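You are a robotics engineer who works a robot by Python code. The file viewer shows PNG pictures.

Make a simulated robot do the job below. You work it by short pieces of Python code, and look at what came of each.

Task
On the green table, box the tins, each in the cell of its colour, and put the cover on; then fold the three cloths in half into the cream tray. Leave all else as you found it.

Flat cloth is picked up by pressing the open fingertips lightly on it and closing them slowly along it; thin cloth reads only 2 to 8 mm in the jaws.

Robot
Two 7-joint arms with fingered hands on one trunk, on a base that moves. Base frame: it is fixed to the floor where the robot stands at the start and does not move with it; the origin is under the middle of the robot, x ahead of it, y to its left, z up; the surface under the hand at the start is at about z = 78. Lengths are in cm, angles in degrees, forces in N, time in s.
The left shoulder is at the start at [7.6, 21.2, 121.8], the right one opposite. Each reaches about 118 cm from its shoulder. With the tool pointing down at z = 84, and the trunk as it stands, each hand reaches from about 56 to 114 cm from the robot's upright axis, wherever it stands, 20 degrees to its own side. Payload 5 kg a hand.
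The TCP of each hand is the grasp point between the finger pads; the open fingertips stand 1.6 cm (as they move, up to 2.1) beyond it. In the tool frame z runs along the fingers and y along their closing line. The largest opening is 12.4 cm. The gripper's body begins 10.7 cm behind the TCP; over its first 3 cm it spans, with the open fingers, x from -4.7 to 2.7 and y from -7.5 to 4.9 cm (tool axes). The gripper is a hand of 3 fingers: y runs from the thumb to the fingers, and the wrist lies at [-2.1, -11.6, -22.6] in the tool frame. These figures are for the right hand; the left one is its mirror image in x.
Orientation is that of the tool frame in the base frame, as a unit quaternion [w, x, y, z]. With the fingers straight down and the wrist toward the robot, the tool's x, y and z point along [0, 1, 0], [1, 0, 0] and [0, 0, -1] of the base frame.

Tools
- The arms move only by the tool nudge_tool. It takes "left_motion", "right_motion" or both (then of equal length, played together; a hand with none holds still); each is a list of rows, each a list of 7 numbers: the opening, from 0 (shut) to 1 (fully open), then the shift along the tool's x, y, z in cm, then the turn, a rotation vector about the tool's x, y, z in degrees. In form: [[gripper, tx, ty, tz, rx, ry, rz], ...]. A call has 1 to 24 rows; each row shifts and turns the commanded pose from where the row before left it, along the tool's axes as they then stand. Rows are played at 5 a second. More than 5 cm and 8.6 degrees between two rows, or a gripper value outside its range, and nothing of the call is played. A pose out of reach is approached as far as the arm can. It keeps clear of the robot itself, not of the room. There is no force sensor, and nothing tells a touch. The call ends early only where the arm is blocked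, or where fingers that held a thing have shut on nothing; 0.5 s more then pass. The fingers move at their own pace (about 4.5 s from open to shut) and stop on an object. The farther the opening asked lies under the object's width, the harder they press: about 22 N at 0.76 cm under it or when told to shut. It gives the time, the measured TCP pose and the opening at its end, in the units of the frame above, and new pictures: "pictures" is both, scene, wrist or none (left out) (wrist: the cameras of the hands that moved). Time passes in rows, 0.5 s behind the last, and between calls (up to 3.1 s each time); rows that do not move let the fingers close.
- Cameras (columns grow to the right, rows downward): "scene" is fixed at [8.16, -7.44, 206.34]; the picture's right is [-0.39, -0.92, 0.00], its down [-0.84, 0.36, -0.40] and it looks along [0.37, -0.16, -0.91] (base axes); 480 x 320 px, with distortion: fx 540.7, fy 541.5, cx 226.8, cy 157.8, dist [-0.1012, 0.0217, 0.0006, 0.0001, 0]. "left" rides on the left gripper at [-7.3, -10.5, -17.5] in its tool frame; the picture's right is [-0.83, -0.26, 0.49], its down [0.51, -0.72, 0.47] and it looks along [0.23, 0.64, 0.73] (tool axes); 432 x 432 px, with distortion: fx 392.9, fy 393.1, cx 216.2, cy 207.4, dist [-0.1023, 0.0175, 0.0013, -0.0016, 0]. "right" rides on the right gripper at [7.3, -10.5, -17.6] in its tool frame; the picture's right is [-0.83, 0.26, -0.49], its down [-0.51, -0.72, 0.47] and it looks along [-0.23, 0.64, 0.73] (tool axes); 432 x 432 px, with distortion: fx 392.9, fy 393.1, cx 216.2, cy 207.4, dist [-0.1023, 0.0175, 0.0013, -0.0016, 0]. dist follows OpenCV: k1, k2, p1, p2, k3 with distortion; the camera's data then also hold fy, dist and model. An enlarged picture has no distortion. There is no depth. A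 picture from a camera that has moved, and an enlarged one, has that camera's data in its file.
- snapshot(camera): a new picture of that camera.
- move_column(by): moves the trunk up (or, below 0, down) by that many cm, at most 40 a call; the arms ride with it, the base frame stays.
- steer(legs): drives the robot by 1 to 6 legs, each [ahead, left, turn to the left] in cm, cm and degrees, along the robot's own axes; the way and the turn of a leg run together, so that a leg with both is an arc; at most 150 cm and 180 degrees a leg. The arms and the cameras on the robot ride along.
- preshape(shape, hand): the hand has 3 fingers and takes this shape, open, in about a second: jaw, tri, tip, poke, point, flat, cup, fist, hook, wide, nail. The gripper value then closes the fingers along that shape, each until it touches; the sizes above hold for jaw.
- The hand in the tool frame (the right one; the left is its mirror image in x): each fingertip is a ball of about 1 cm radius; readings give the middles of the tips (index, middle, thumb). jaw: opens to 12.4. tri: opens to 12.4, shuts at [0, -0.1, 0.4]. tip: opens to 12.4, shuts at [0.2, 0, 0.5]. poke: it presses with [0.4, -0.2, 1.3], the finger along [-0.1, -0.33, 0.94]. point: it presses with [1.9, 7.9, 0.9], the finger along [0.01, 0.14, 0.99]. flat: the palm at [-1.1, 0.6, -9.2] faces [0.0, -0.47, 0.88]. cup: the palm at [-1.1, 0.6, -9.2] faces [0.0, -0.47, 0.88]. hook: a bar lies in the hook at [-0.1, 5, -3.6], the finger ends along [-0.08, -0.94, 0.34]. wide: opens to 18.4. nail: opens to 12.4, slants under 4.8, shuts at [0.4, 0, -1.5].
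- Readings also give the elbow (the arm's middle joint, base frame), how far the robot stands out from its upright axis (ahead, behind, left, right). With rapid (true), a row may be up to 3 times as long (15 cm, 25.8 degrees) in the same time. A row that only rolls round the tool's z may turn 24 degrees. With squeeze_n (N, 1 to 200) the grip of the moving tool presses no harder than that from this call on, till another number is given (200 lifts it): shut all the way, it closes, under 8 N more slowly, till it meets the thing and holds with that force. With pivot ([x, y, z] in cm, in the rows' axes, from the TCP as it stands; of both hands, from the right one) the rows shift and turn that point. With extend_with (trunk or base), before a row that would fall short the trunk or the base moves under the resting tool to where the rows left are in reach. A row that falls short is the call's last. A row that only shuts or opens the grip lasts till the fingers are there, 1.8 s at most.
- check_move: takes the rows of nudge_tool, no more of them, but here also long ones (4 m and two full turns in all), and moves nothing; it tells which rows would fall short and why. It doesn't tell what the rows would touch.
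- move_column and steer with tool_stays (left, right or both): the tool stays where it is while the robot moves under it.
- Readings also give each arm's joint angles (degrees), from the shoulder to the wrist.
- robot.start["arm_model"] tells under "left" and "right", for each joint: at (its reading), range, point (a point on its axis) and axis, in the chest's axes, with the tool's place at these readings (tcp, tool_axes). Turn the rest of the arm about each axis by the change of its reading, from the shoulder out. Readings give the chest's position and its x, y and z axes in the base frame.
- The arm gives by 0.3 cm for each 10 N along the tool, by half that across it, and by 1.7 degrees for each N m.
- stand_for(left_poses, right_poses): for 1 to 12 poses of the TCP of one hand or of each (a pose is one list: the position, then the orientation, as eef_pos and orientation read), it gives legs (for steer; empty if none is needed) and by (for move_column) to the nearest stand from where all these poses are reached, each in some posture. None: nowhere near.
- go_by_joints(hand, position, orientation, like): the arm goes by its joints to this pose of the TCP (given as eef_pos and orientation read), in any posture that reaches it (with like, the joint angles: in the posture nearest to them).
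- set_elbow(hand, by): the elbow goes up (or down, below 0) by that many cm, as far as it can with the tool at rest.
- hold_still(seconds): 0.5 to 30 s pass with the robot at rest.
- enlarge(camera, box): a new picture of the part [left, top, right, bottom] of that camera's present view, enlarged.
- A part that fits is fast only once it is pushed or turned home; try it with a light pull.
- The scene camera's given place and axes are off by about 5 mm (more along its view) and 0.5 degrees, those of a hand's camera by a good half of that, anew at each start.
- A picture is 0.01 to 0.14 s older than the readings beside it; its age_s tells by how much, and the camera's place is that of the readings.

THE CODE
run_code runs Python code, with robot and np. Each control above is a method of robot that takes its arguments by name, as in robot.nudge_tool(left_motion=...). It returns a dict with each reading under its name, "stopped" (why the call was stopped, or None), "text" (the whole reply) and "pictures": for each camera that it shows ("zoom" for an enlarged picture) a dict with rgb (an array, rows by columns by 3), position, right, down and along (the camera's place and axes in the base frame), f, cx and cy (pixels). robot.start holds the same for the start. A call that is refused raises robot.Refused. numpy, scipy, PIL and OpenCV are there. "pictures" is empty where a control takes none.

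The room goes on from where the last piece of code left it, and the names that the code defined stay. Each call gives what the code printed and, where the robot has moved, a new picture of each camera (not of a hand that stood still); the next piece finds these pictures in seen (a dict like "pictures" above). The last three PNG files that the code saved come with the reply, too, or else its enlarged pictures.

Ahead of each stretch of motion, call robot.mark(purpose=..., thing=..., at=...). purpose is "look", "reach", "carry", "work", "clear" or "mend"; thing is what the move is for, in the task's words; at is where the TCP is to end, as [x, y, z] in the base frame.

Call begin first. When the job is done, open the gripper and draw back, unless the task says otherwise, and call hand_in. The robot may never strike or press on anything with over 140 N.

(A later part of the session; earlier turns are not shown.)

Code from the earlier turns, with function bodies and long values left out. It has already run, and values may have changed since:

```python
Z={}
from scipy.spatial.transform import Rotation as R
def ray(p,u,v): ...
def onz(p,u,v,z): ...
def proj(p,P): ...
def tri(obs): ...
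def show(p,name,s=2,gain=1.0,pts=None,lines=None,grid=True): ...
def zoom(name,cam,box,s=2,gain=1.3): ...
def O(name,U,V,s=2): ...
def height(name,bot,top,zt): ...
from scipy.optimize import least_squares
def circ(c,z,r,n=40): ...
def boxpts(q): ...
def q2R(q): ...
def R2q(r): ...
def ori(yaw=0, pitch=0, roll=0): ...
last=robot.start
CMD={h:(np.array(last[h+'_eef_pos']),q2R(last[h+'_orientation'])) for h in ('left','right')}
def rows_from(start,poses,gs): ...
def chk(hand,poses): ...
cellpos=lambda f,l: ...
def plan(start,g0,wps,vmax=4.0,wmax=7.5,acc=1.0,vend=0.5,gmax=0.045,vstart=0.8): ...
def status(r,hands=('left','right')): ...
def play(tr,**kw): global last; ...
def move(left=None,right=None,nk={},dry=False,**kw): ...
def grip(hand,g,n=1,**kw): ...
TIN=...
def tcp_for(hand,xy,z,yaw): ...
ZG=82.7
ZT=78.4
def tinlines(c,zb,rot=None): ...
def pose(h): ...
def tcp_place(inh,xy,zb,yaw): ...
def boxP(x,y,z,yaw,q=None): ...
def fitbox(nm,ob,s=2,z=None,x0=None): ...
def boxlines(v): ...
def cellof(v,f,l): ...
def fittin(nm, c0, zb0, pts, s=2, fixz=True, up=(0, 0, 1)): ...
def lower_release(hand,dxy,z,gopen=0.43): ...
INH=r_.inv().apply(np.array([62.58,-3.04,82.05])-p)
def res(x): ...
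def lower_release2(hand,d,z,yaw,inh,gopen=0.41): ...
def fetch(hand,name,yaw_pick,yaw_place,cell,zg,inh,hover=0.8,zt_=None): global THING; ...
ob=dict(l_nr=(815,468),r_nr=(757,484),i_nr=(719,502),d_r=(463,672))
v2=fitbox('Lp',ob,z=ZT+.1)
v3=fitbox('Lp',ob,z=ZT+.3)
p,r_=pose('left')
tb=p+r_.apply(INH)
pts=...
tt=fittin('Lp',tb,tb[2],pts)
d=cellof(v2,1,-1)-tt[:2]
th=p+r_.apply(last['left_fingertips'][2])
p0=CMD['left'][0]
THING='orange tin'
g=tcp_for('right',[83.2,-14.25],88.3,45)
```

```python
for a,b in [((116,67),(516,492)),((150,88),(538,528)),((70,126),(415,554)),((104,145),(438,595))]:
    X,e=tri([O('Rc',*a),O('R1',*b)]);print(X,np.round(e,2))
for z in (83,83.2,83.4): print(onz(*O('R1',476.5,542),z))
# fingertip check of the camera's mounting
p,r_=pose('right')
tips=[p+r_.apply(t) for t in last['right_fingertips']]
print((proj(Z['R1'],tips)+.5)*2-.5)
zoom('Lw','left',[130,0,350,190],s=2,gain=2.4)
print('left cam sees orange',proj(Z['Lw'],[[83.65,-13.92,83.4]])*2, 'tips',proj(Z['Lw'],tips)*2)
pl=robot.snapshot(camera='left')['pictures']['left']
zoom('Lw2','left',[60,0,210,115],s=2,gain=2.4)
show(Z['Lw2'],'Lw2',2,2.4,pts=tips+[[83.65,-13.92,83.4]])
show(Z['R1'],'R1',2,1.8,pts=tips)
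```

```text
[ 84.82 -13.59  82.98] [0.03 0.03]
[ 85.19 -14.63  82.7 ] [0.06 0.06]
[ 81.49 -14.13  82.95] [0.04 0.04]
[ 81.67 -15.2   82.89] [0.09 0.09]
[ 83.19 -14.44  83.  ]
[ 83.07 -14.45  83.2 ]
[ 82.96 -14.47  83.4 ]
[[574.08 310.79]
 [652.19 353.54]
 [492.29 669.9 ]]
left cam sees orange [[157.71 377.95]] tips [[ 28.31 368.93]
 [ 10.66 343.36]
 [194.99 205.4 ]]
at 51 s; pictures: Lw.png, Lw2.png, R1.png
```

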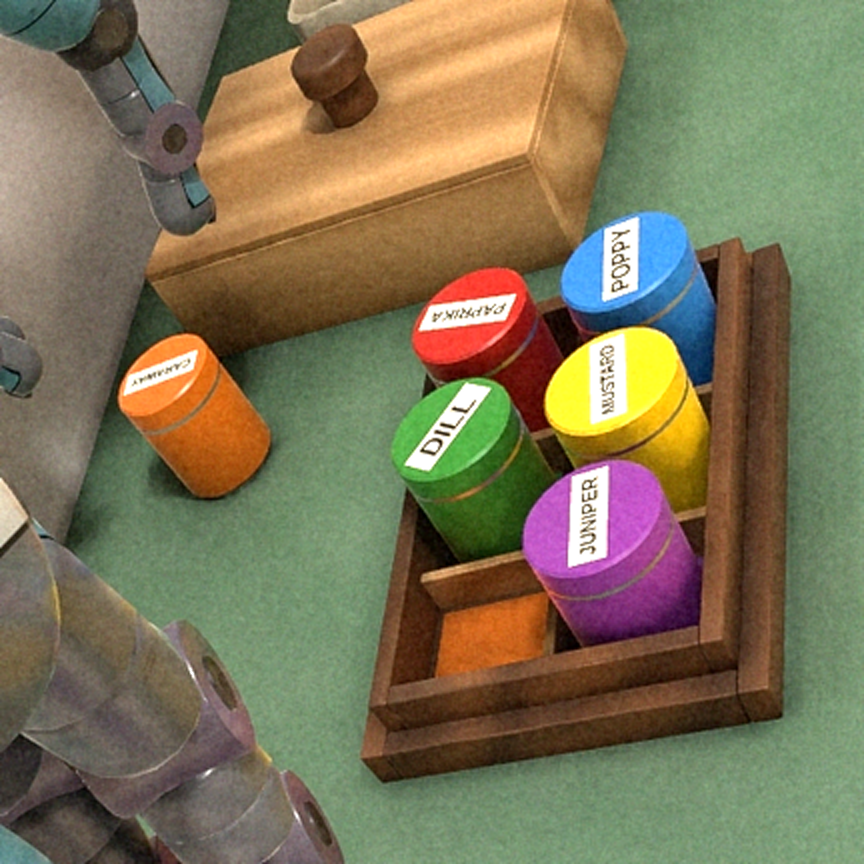

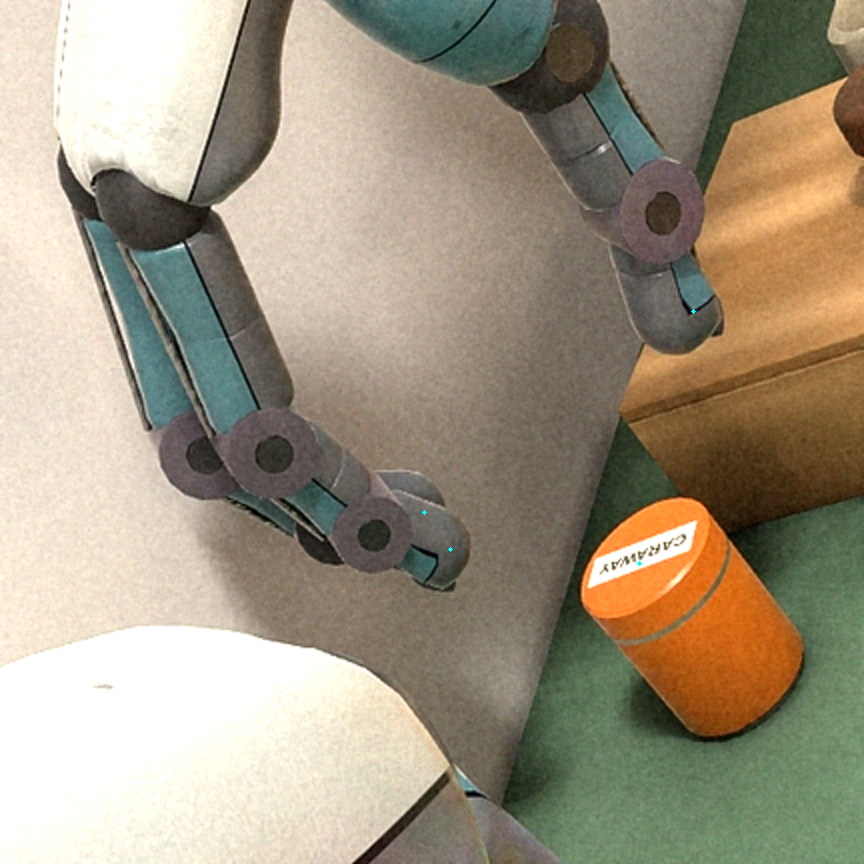

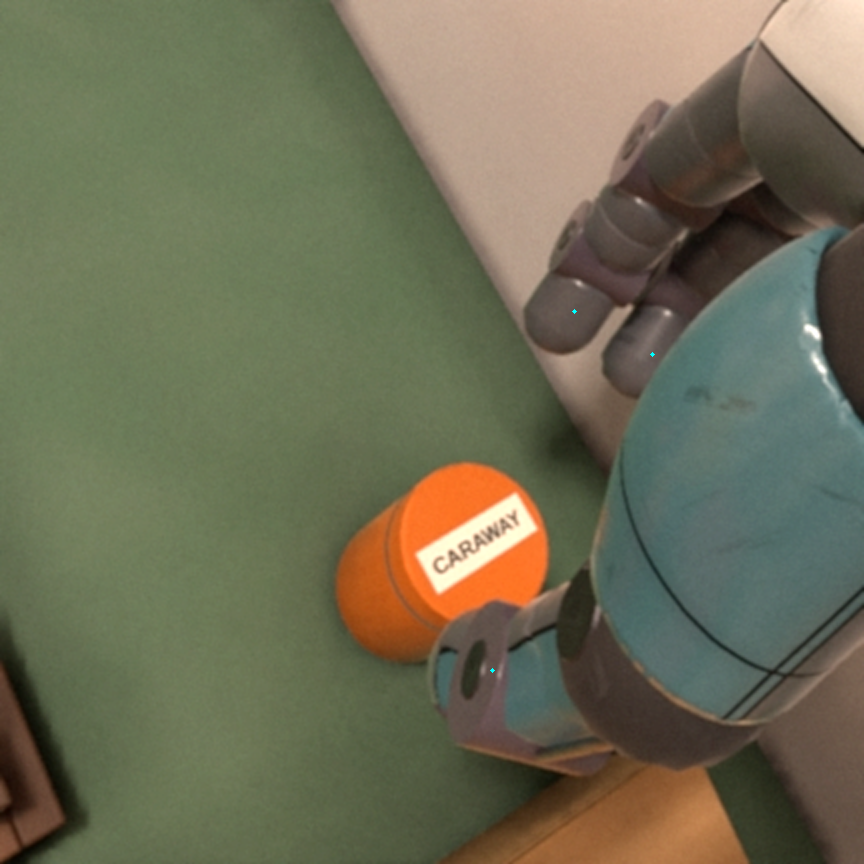

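```python
TIN['orange']=[83.38,-14.45];ZGR=82.45;ZTR=77.95
g=tcp_for('right',TIN['orange'],ZGR,45)
move(right=[dict(p=g+[0,0,3],rad=1),dict(p=g,g=0.48)],vmax=2.0)
grip('right',0.2,squeeze_n=10)
zoom('Rg','right',[110,170,310,370],s=2,gain=1.8)
INHR=np.array([-0.3,0.18,ZGR-78.1])
# box as the right hand should meet it: left hand's figures plus the offset seen at the orange tin
cell=cellof(v2,1,1)+[-0.3,-0.35]
tgt=tcp_place(INHR,cell,78.1+2.84+1.1,57.5)
robot.mark(purpose='carry',thing=THING,at=list(tgt-[0,0,3.3]))
move(right=[dict(p=g+[0,0,7.8],rad=2.5),dict(p=[tgt[0],tgt[1],g[2]+7.8],r=ori(57.5),rad=1.4),dict(p=tgt,v=2.0)],vmax=3.5)
zoom('Rp','right',[10,110,332,432],s=2,gain=2.2)
zoom('Lw','left',[170,20,350,190],s=2,gain=2.4)
```

```text
rows 4
t 52.4 stopped: None
right [ 83.05 -14.2   82.37] err [-0.    0.07 -0.08] [-0.15 -0.06 -0.03] gap 5.92 tips [[0.78, 3.98, 0.47], [-1.68, 3.92, 0.55], [-0.01, -3.97, 0.4]] elbow [47.11, -47.59, 128.2] J [-48.7, 143.2, 48.7, 88.8, 103.1, -20.1, -0.8]
t 53.7 stopped: None
right [ 83.04 -14.21  82.38] err [-0.01  0.06 -0.07] [-0.15 -0.06 -0.03] gap 3.71 tips [[0.93, 2.61, 0.37], [-1.54, 2.71, 0.5], [0.0, -2.97, 0.36]] elbow [47.08, -47.6, 128.3] J [-48.7, 143.2, 48.6, 88.8, 103.0, -20.1, -0.7]
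rows 12
t 56.6 stopped: None
right [66.93 -2.58 86.37] err [ 0.01  0.05 -0.02] [-0.06 -0.22  0.09] gap 3.57 tips [[0.88, 2.62, 0.55], [-1.61, 2.58, 0.5], [0.0, -2.97, 0.36]] elbow [45.81, -49.3, 129.0] J [-48.2, 140.5, 56.3, 112.8, 73.1, -27.6, 25.1]
at 57 s; pictures: scene, right, Rg.png, Rp.png, Lw.png
```

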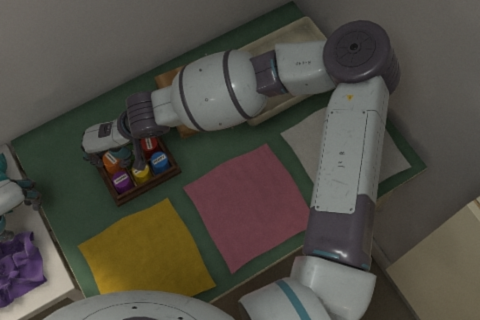

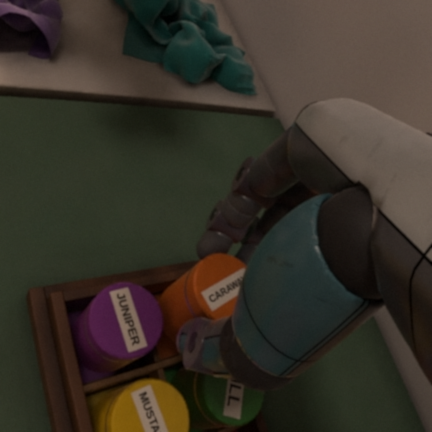

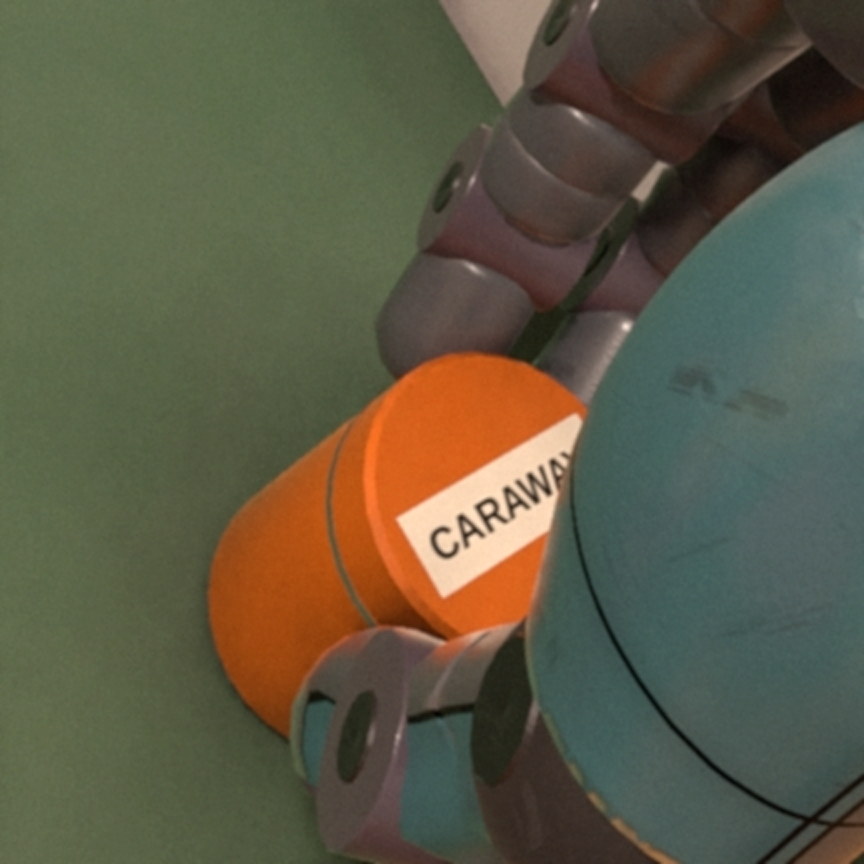

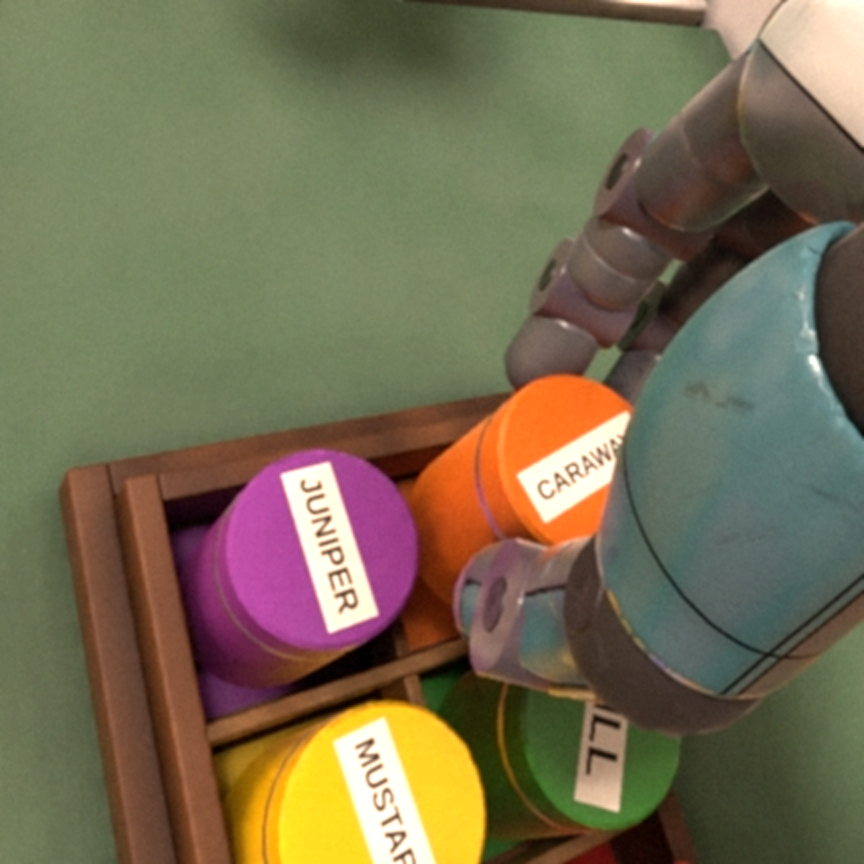

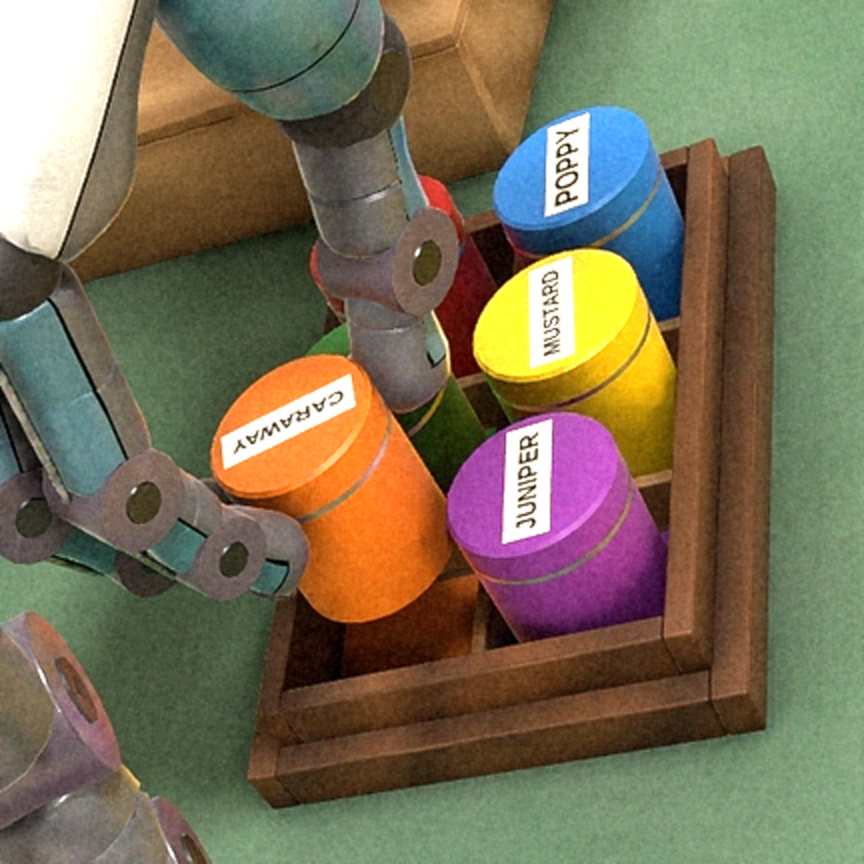

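```python
ob=dict(l_nl=(66,470),r_nl=(124,479),i_nl=(161,502),d_l=(404,668))
vr=fitbox('Rp',ob,z=ZTR+.1);vr2=fitbox('Rp',ob)
p,r_=pose('right');zb=ZTR+(p[2]-82.38)
tt=fittin('Rp',[67.2,-2.8],zb,dict(top=[(520,390),(540,378),(570,375),(600,383),(622,398)],bot=[(422,473),(412,500)],seam=[(480,440),(477,475),(488,520)]))
print('d',cellof(vr,1,1)-tt[:2],cellof(vr2,1,1)-tt[:2])
for k,u in dict(purple=(329,547),green=(603,745)).items(): X=onz(*O('Rp',*u),ZTR+5.6);print(k,X,np.linalg.norm(X[:2]-(p+r_.apply(last['right_fingertips'][2]))[:2]))
ob=dict(l_fl=(248,778),b_fl=(273,808),l_nl=(747,702),b_nl=(766,729),l_nr=(762,146),r_nr=(712,138),r_nl=(692,633),i_nl=(662,618),i_fl=(281,692))
vl=fitbox('Lw',ob,z=ZT+.1);vl2=fitbox('Lw',ob)
for dz in (0,.2):
  t2=fittin('Lw',[67.6,-2.4],ZT+dz+(p[2]-82.38),dict(top=[(212,455),(225,415),(262,376),(320,355),(350,360)],bot=[(320,612),(360,622),(410,600),(440,572)],seam=[(320,511),(360,480),(385,445)]))
  print('d left',cellof(vl,1,1)-t2[:2],cellof(vl2,1,1)-t2[:2])
show(Z['Rp'],'Rp_o',2,2.2,lines=boxlines(vr)+tinlines(tt,tt[2]))
show(Z['Lw'],'Lw_o',2,2.2,lines=boxlines(vl)+tinlines(t2,t2[2]))
```

```text
box [65.83 -8.11 78.05  7.31] res 1.41
box [65.89 -7.99 77.41  6.77] res 0.17
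tin [67.04 -2.93 81.94] [ 0.06  0.04 -0.   -0.02 -0.06  0.04 -0.09  0.01 -0.03 -0.02  0.  ]
d [0.7  0.31] [0.82 0.41]
purple [62.58 -3.18 83.55] 3.3542954023793405
green [68.11 -8.08 83.55] 4.07779461138809
box [65.83 -7.65 78.5   7.39] res 1.21
box [65.87 -7.72 78.42  7.37] res 1.2
tin [67.23 -2.64 82.39] [-0.08 -0.06 -0.02 -0.08 -0.06  0.01 -0.03 -0.12 -0.05  0.   -0.02  0.04
  0.  ]
d left [0.51 0.49] [0.55 0.42]
tin [67.07 -2.45 82.59] [-0.11 -0.09 -0.06 -0.11 -0.08 -0.01 -0.06 -0.15 -0.09 -0.   -0.02  0.03
  0.  ]
d left [0.67 0.3 ] [0.71 0.23]
at 57 s; pictures: Rp_o.png, Lw_o.png
```

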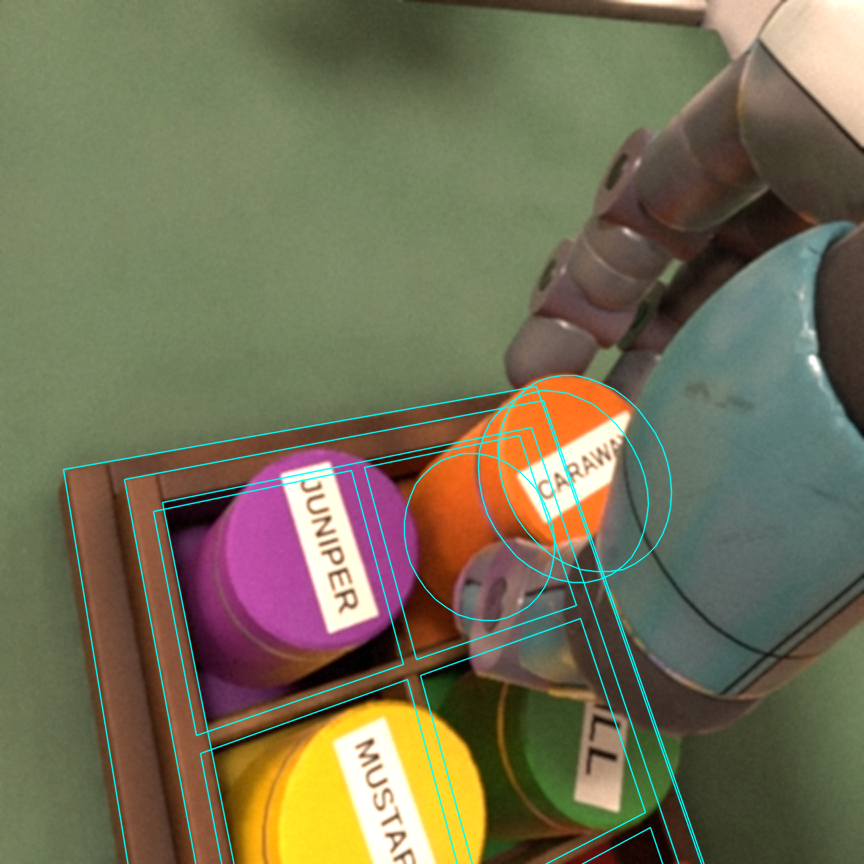

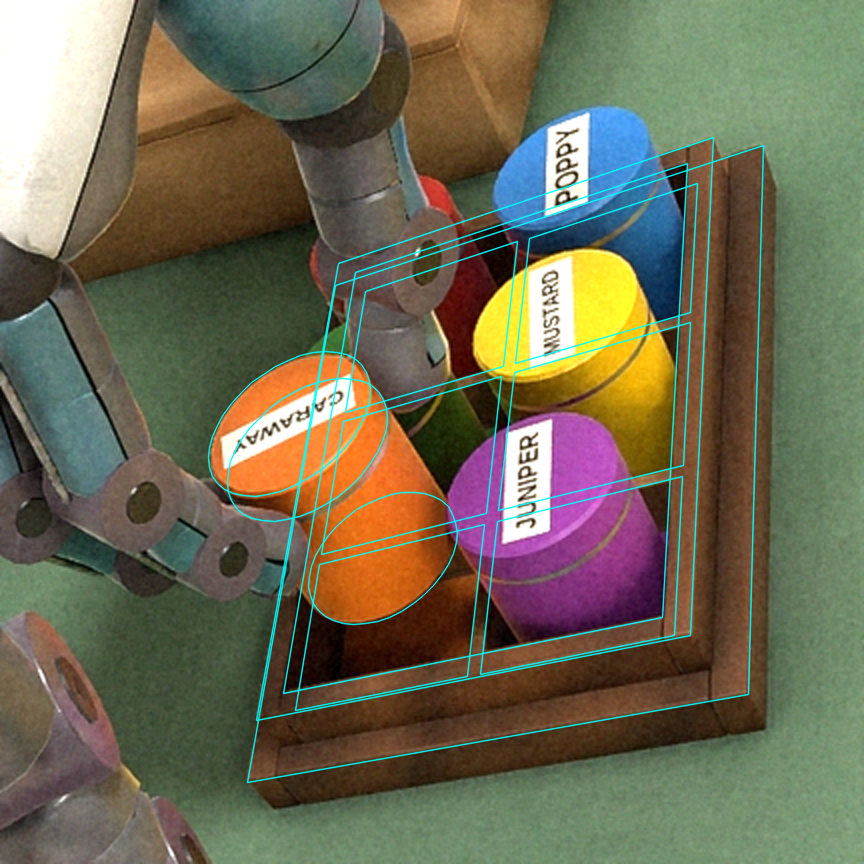

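```python
Z['Lw_box']=Z['Lw']
p=CMD['right'][0]+[0.62,0.38,0]
move(right=[dict(p=p-[0,0,0.5],rad=0.25),dict(p=[p[0],p[1],83.0])],vmax=1.0,vend=0.4,vstart=0.4)
robot.mark(purpose='clear',thing=THING,at=[p[0],p[1],88])
grip('right',0.40)
zoom('Lw','left',[170,20,350,190],s=2,gain=2.4)
zoom('Lc','left',[130,0,310,100],s=2,gain=2.4)
show(Z['Lo_green'],'Lo_green',2,2.2)
```

```text
rows 5
t 57.9 stopped: None
right [67.52 -2.2  82.92] err [-0.02  0.05 -0.08] [-0.17 -0.19  0.23] gap 3.57 tips [[0.88, 2.62, 0.55], [-1.61, 2.58, 0.5], [0.0, -2.97, 0.36]] elbow [46.8, -48.3, 127.0] J [-51.3, 142.0, 55.7, 110.4, 69.6, -25.9, 26.9]
t 59.3 stopped: None
right [67.51 -2.22 83.04] err [-0.03  0.03  0.04] [-0.17 -0.19  0.09] gap 4.76 tips [[0.83, 3.39, 0.5], [-1.67, 3.47, 0.5], [-0.03, -3.61, 0.34]] elbow [46.81, -48.31, 127.1] J [-51.2, 142.0, 55.7, 110.5, 69.5, -25.9, 26.9]
at 59 s; pictures: scene, right, Lw.png, Lc.png, Lo_green.png
```

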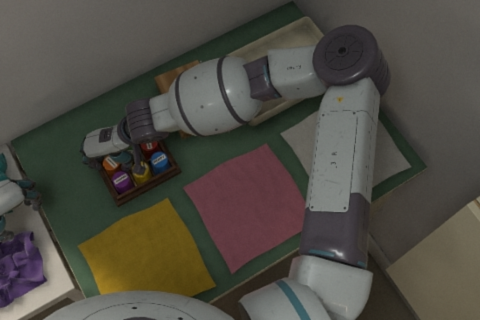

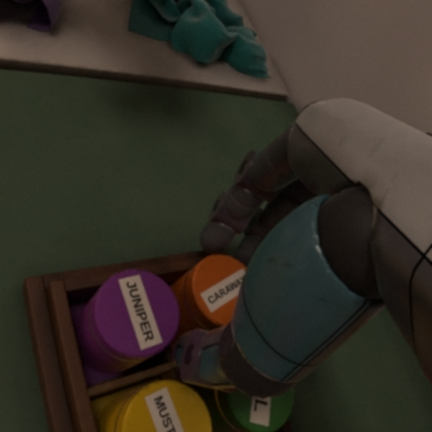

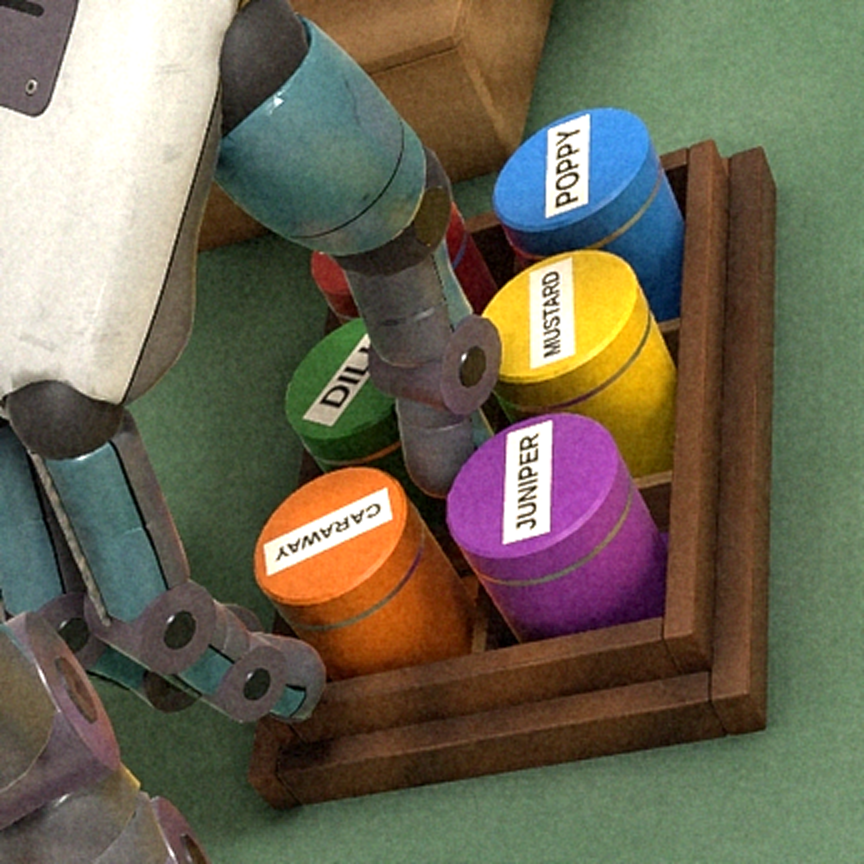

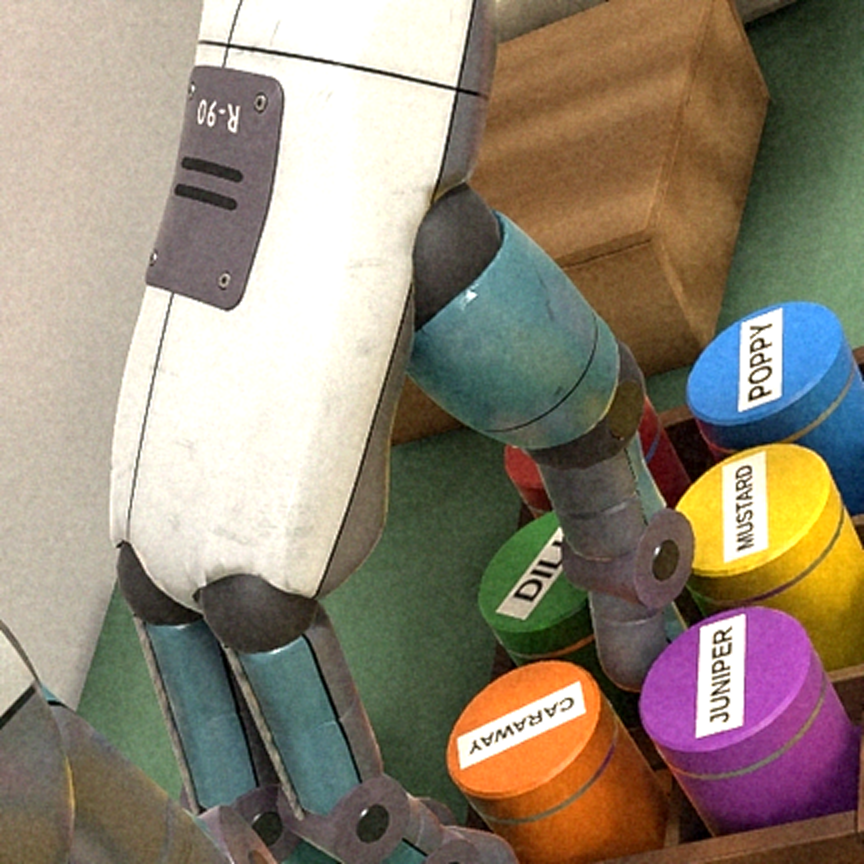

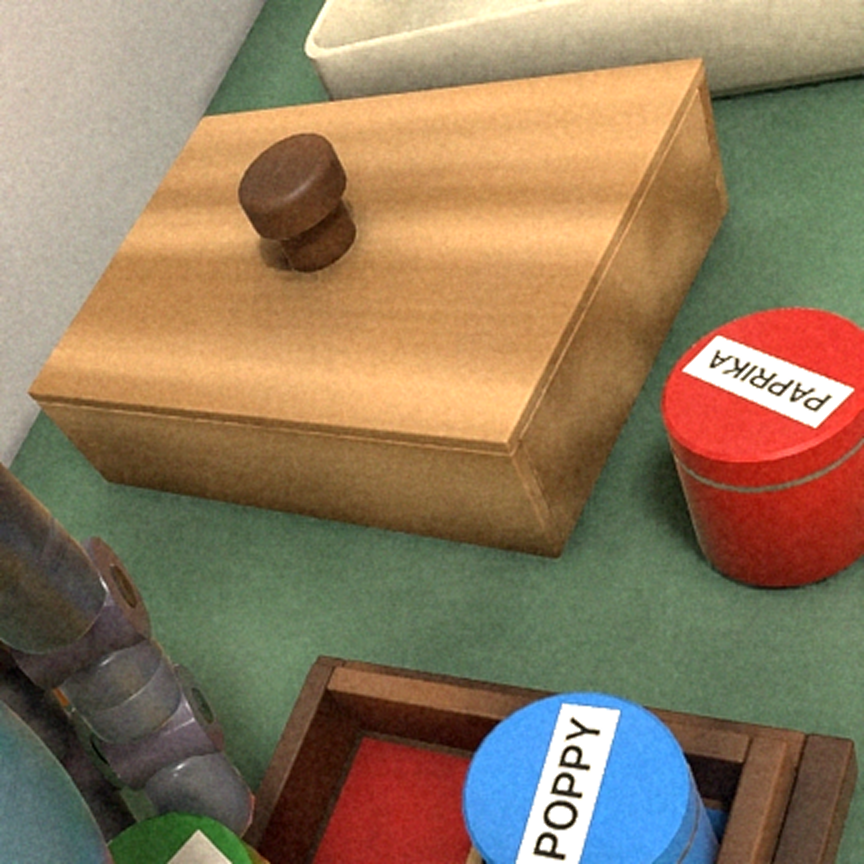

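```python
def covP(v,dims,rot=None):
    L,W,H,K=dims
    d={'fl':(L,W,H),'fr':(L,-W,H),'nr':(-L,-W,H),'nl':(-L,W,H),'flb':(L,W,0),'frb':(L,-W,0),'nrb':(-L,-W,0),'nlb':(-L,W,0),'k':(0,0,K)}
    Rz=R.from_euler('z',v[3],degrees=True)
    if len(v)>4: Rz=R.from_rotvec([v[4],v[5],0],degrees=True)*Rz
    return {k:Rz.apply(x)+v[:3] for k,x in d.items()}
CO=[('cover',dict(fl=(318,131),fr=(569,31),nr=(733,335),nl=(476,445),nrb=(734,385),nlb=(481,491),k=(518,199))),
('Rc',dict(fl=(350,175),fr=(665,367),nr=(481,732),nl=(60,516),nrb=(436,798),nlb=(46,604),k=(431,376))),
('Lo_green',dict(fl=(29,393),fr=(207,116),nr=(703,58),nl=(510,443),flb=(109,482),nlb=(559,557),nrb=(728,209),k=(288,171))),
('Lo_red',dict(nr=(571,213),nl=(405,628),nlb=(469,722),nrb=(614,347),k=(169,343)))]
def res(x):
    r=[]
    for i,(nm,ob) in enumerate(CO):
        Pp=covP(x[4+4*i:8+4*i],x[:4])
        for k,u in ob.items(): r+=list(proj(Z[nm],Pp[k])[0]-O(nm,*u)[1:])
    return r+[(x[6]-78)/1.0,(x[10]-78)/.4,(x[14]-78.45)/.3,(x[18]-78.45)/.3]
so=least_squares(res,[9,6.4,4.7,7.5]+[78.7,-27.4,78.2,2.3]*4);CD=so.x[:4];print(CD,so.x[4:].reshape(4,4),np.std(so.fun))
vv=so.x[12:16]
show(Z['Lo_green'],'Lo_green',2,2.2,lines=[circ(vv,vv[2]+CD[3],1.4),circ(vv,vv[2]+CD[3]-1.2,1.4),circ(vv,vv[2]+CD[2],1.0)])
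for y0 in (-20,-35,-45):
    r=chk('right',[([67.5,-2.2,90],ori(57)),([78.4,-27.6,90],ori(y0)),([78.4,-27.6,85.3],ori(y0)),([78.4,-27.6,92],ori(y0)),([66,-8,92],ori(y0+95.3)),([66,-8,86.8],ori(y0+95.3))]);print(y0,r['text'])
```

```text
[8.9  6.34 4.91 7.64] [[ 78.93 -26.64  78.5    2.79]
 [ 78.33 -27.58  77.64   2.07]
 [ 78.26 -27.31  78.61   2.05]
 [ 78.33 -27.41  78.4    2.29]] 0.8146340164359267
-20 every row is in reach
right fingertips at the last pose, as now bent (base frame): [[66.0, -4.5, 86.3], [68.4, -5.1, 86.3], [65.1, -11.5, 86.5]]
-35 every row is in reach
right fingertips at the last pose, as now bent (base frame): [[66.9, -4.6, 86.3], [69.0, -5.9, 86.3], [64.2, -11.1, 86.5]]
-45 every row is in reach
right fingertips at the last pose, as now bent (base frame): [[67.5, -4.8, 86.3], [69.4, -6.4, 86.3], [63.7, -10.8, 86.5]]
at 59 s; pictures: scene, Lo_green.png
```

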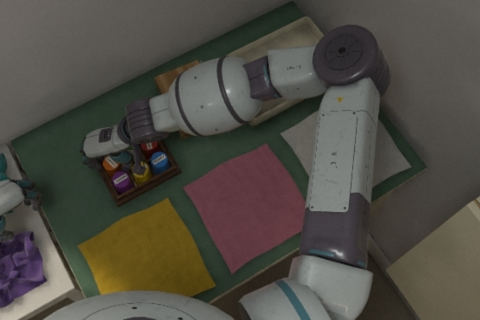

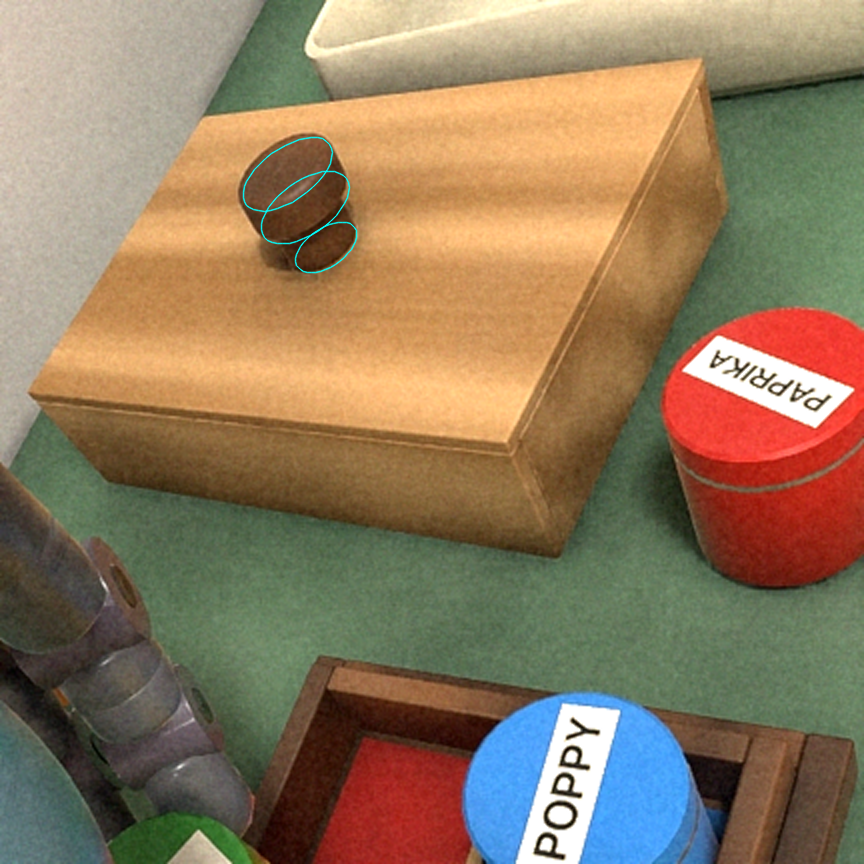

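```python
THING='cover';YC=-25
g=tcp_for('right',[78.3,-27.6],88.6,YC);p0=CMD['right'][0]
robot.mark(purpose='reach',thing='cover',at=[g[0],g[1],85.45])
move(right=[dict(p=p0+[0,0,7.5],rad=2.5),dict(p=[g[0],g[1],91],r=ori(YC),rad=1.5),dict(p=g)])
zoom('R1','right',[10,10,432,432],s=2,gain=1.8)
zoom('Lw','left',[130,0,350,190],s=2,gain=2.4)
zoom('box2','scene',[90,130,195,210],gain=1.6)
```

```text
rows 17
t 63.2 stopped: None
right [ 78.36 -27.2   88.57] err [-0.    0.03 -0.03] [ 0.13  0.22 -0.07] gap 4.76 tips [[0.83, 3.39, 0.5], [-1.67, 3.47, 0.5], [-0.03, -3.61, 0.34]] elbow [40.49, -55.7, 127.59] J [-48.3, 130.3, 59.5, 107.2, 52.3, -66.6, 95.9]
at 63 s; pictures: scene, right, R1.png, Lw.png, box2.png
```

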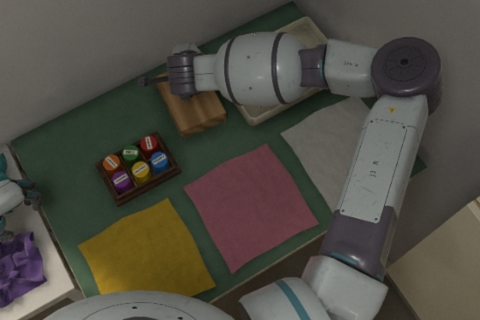

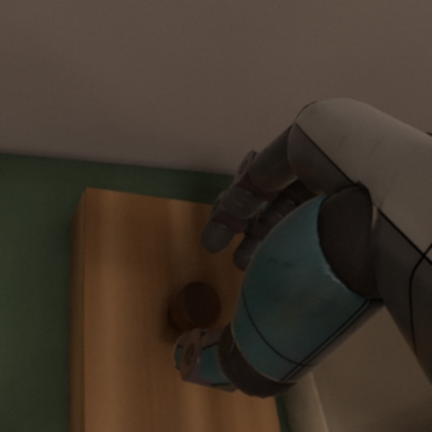

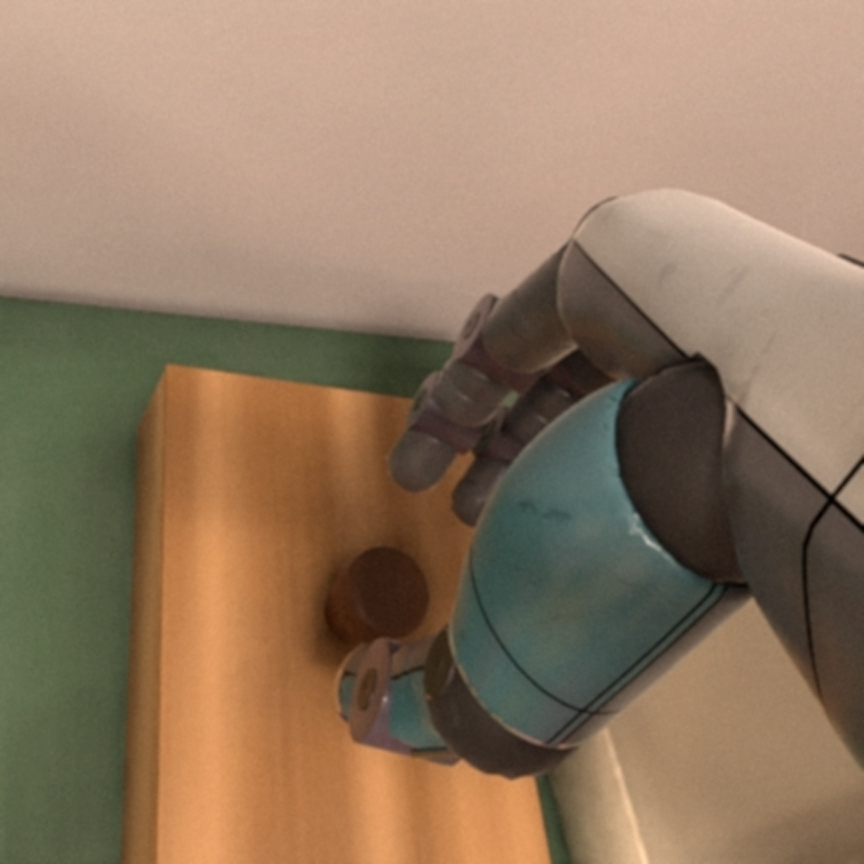

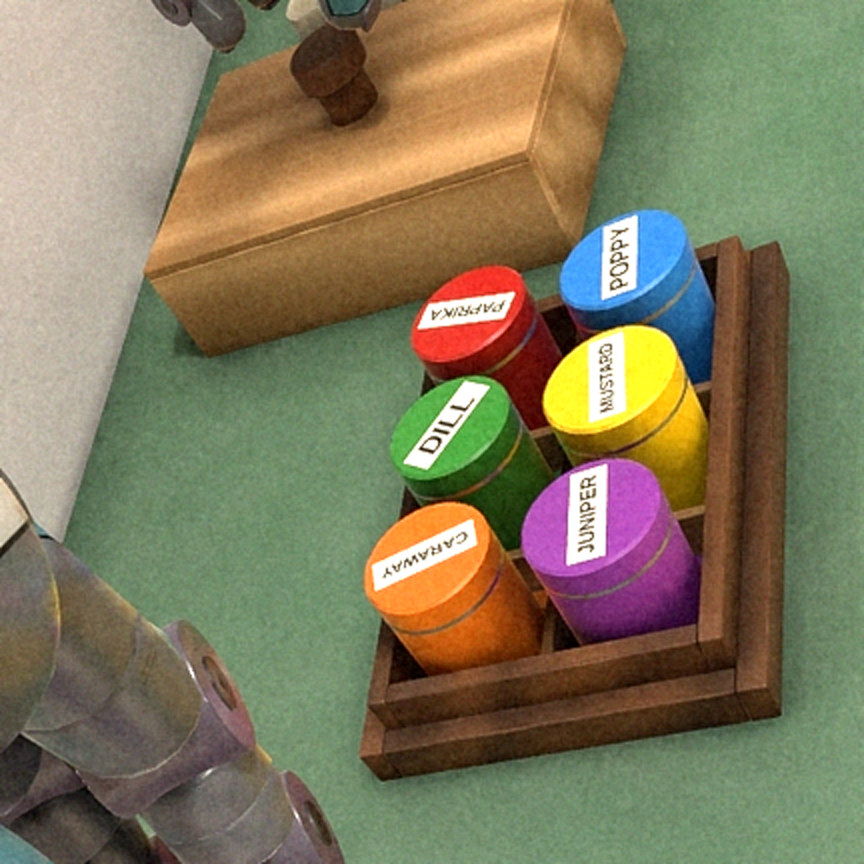

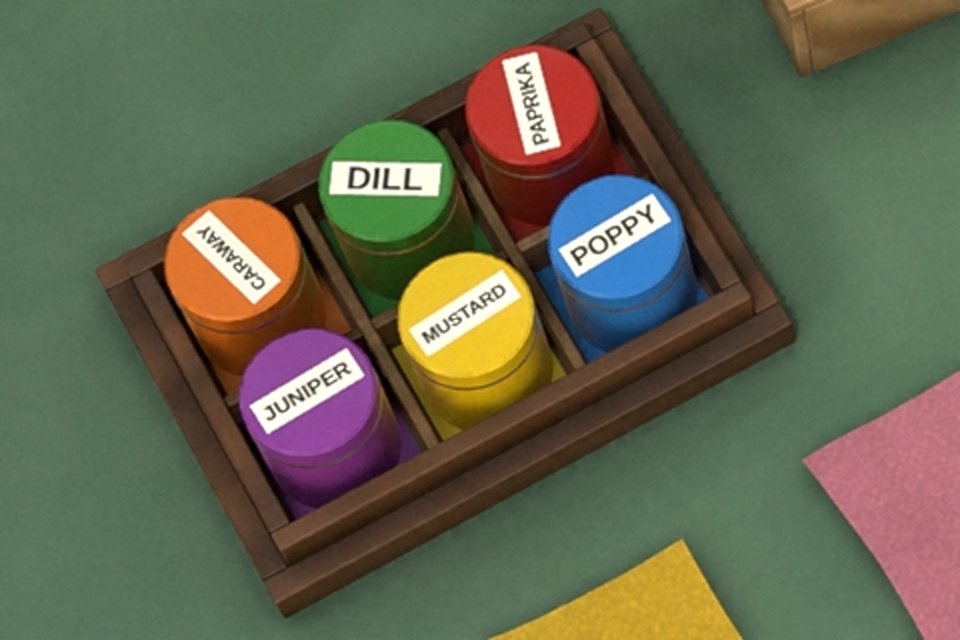

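```python
kz=ZTR+7.6
pts=[(386,547),(415,560),(428,592),(418,622),(348,590),(358,560)]
Xs=np.array([onz(*O('R1',*u),kz)[:2] for u in pts])
so=least_squares(lambda v:np.linalg.norm(Xs-v[:2],axis=1)-v[2],[78.3,-27.6,1.4]);print(so.x)
print(onz(*O('R1',166,364),ZTR+4.9),onz(*O('R1',157,860),ZTR+4.9),covP([78.3,-27.6,ZTR,2.1],CD)['fl'])
k=so.x[:2]
g=np.r_[k,85.4]-ori(YC).apply([-0.33,-0.1,0]);print(g,CMD['right'][0])
if np.linalg.norm(g[:2]-CMD['right'][0][:2])<0.8:
    move(right=[dict(p=g+[0,0,1.8],rad=.7),dict(p=g,g=0.36)],vmax=1.5)
    grip('right',0.08,squeeze_n=20)
    zoom('Rg','right',[10,10,432,432],s=2,gain=1.8)
    zoom('Lc','left',[130,0,310,100],s=2,gain=2.4)
```

```text
[ 78.43 -27.67   1.39]
[ 87.02 -21.06  82.85] [ 71.88 -21.54  82.85] [ 86.96 -20.94  82.86]
[ 78.66 -27.41  85.4 ] [ 78.36 -27.23  88.6 ]
rows 3
t 64.2 stopped: None
right [ 78.63 -27.43  85.35] err [-0.03 -0.02 -0.05] [-0.03  0.25 -0.07] gap 4.41 tips [[0.87, 3.15, 0.58], [-1.55, 3.27, 0.49], [0.05, -3.2, 0.26]] elbow [41.1, -55.42, 125.8] J [-50.7, 130.8, 59.2, 105.8, 49.9, -65.2, 97.1]
t 65.6 stopped: None
right [ 78.62 -27.42  85.35] err [-0.04 -0.01 -0.05] [-0.06  0.1  -0.07] gap 2.09 tips [[0.9, 1.89, 0.42], [-1.61, 1.9, 0.56], [-0.04, -2.19, 0.3]] elbow [41.1, -55.42, 125.8] J [-50.8, 130.8, 59.2, 105.9, 49.8, -65.2, 97.2]
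at 66 s; pictures: scene, right, Rg.png, Lc.png
```

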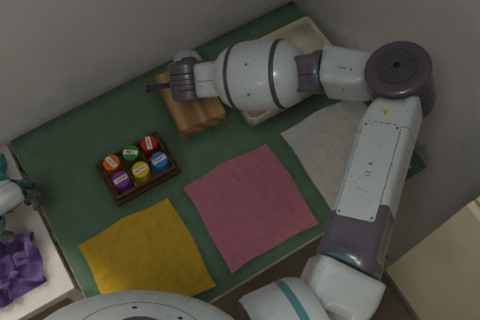

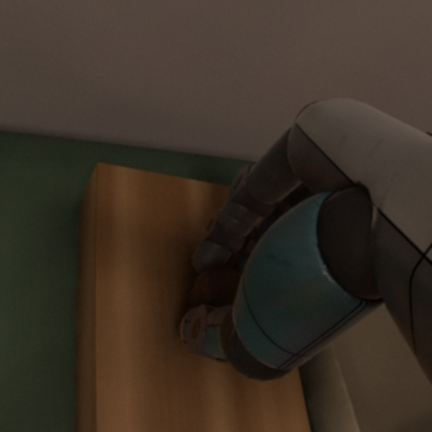

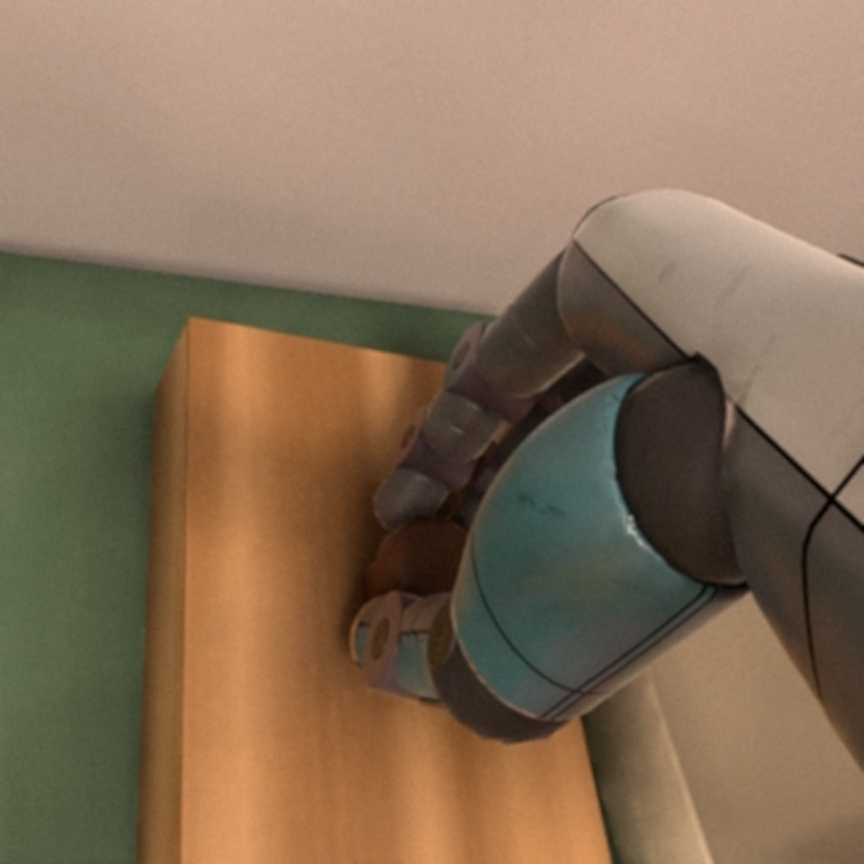

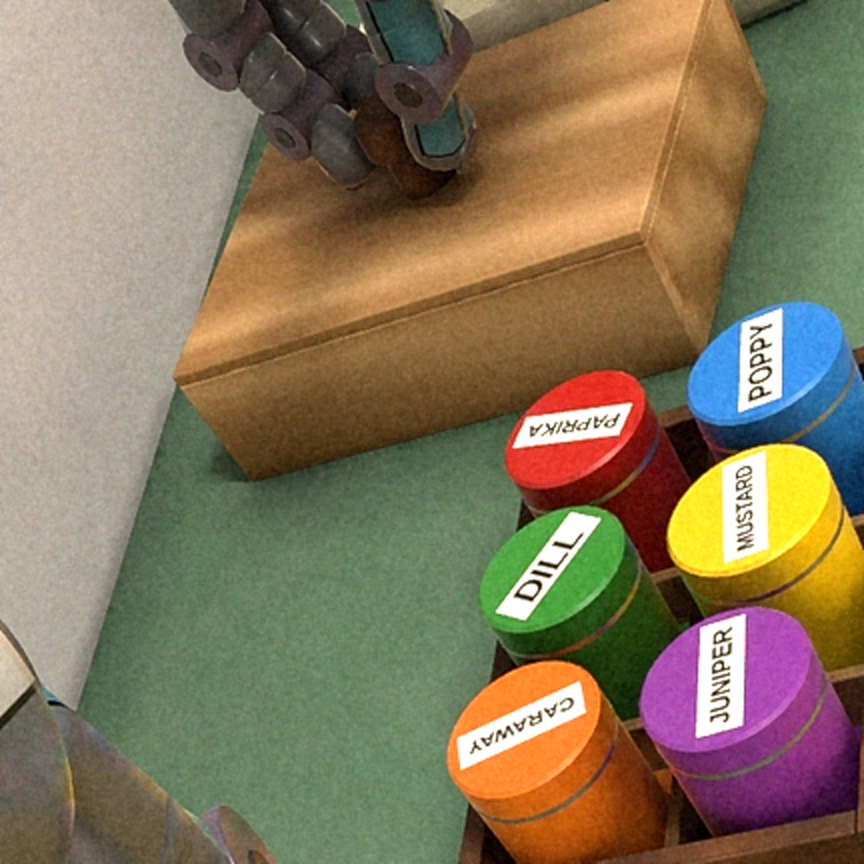

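```python
YP=YC+95.3
tgt=np.r_[65.85,-8.0,92.0]-ori(YP).apply([-0.33,-0.1,0]);p0=CMD['right'][0]
robot.mark(purpose='carry',thing='cover',at=[tgt[0],tgt[1],86.8])
move(right=[dict(p=p0+[0,0,8.3],rad=1.5,v=2.5),dict(p=tgt+[0,0,1.7],r=ori(YP),rad=1.0),dict(p=tgt,v=1.5)],vmax=3.0,wmax=6.5,acc=0.6,vstart=0.5)
zoom('Rp','right',[0,0,432,432],s=2,gain=1.8)
zoom('Lw','left',[130,0,350,190],s=2,gain=2.4)
zoom('box2','scene',[80,110,200,210],gain=1.6)
```

```text
rows 22
t 70.4 stopped: None
right [65.62 -7.76 91.91] err [ 0.05  0.03 -0.09] [-0.25 -0.07 -0.22] gap 2.06 tips [[0.93, 1.64, 0.35], [-1.61, 1.9, 0.56], [-0.04, -2.19, 0.3]] elbow [41.2, -54.6, 129.2] J [-46.0, 132.0, 61.5, 113.5, 100.7, -34.0, -12.8]
at 70 s; pictures: scene, right, Rp.png, Lw.png, box2.png
```

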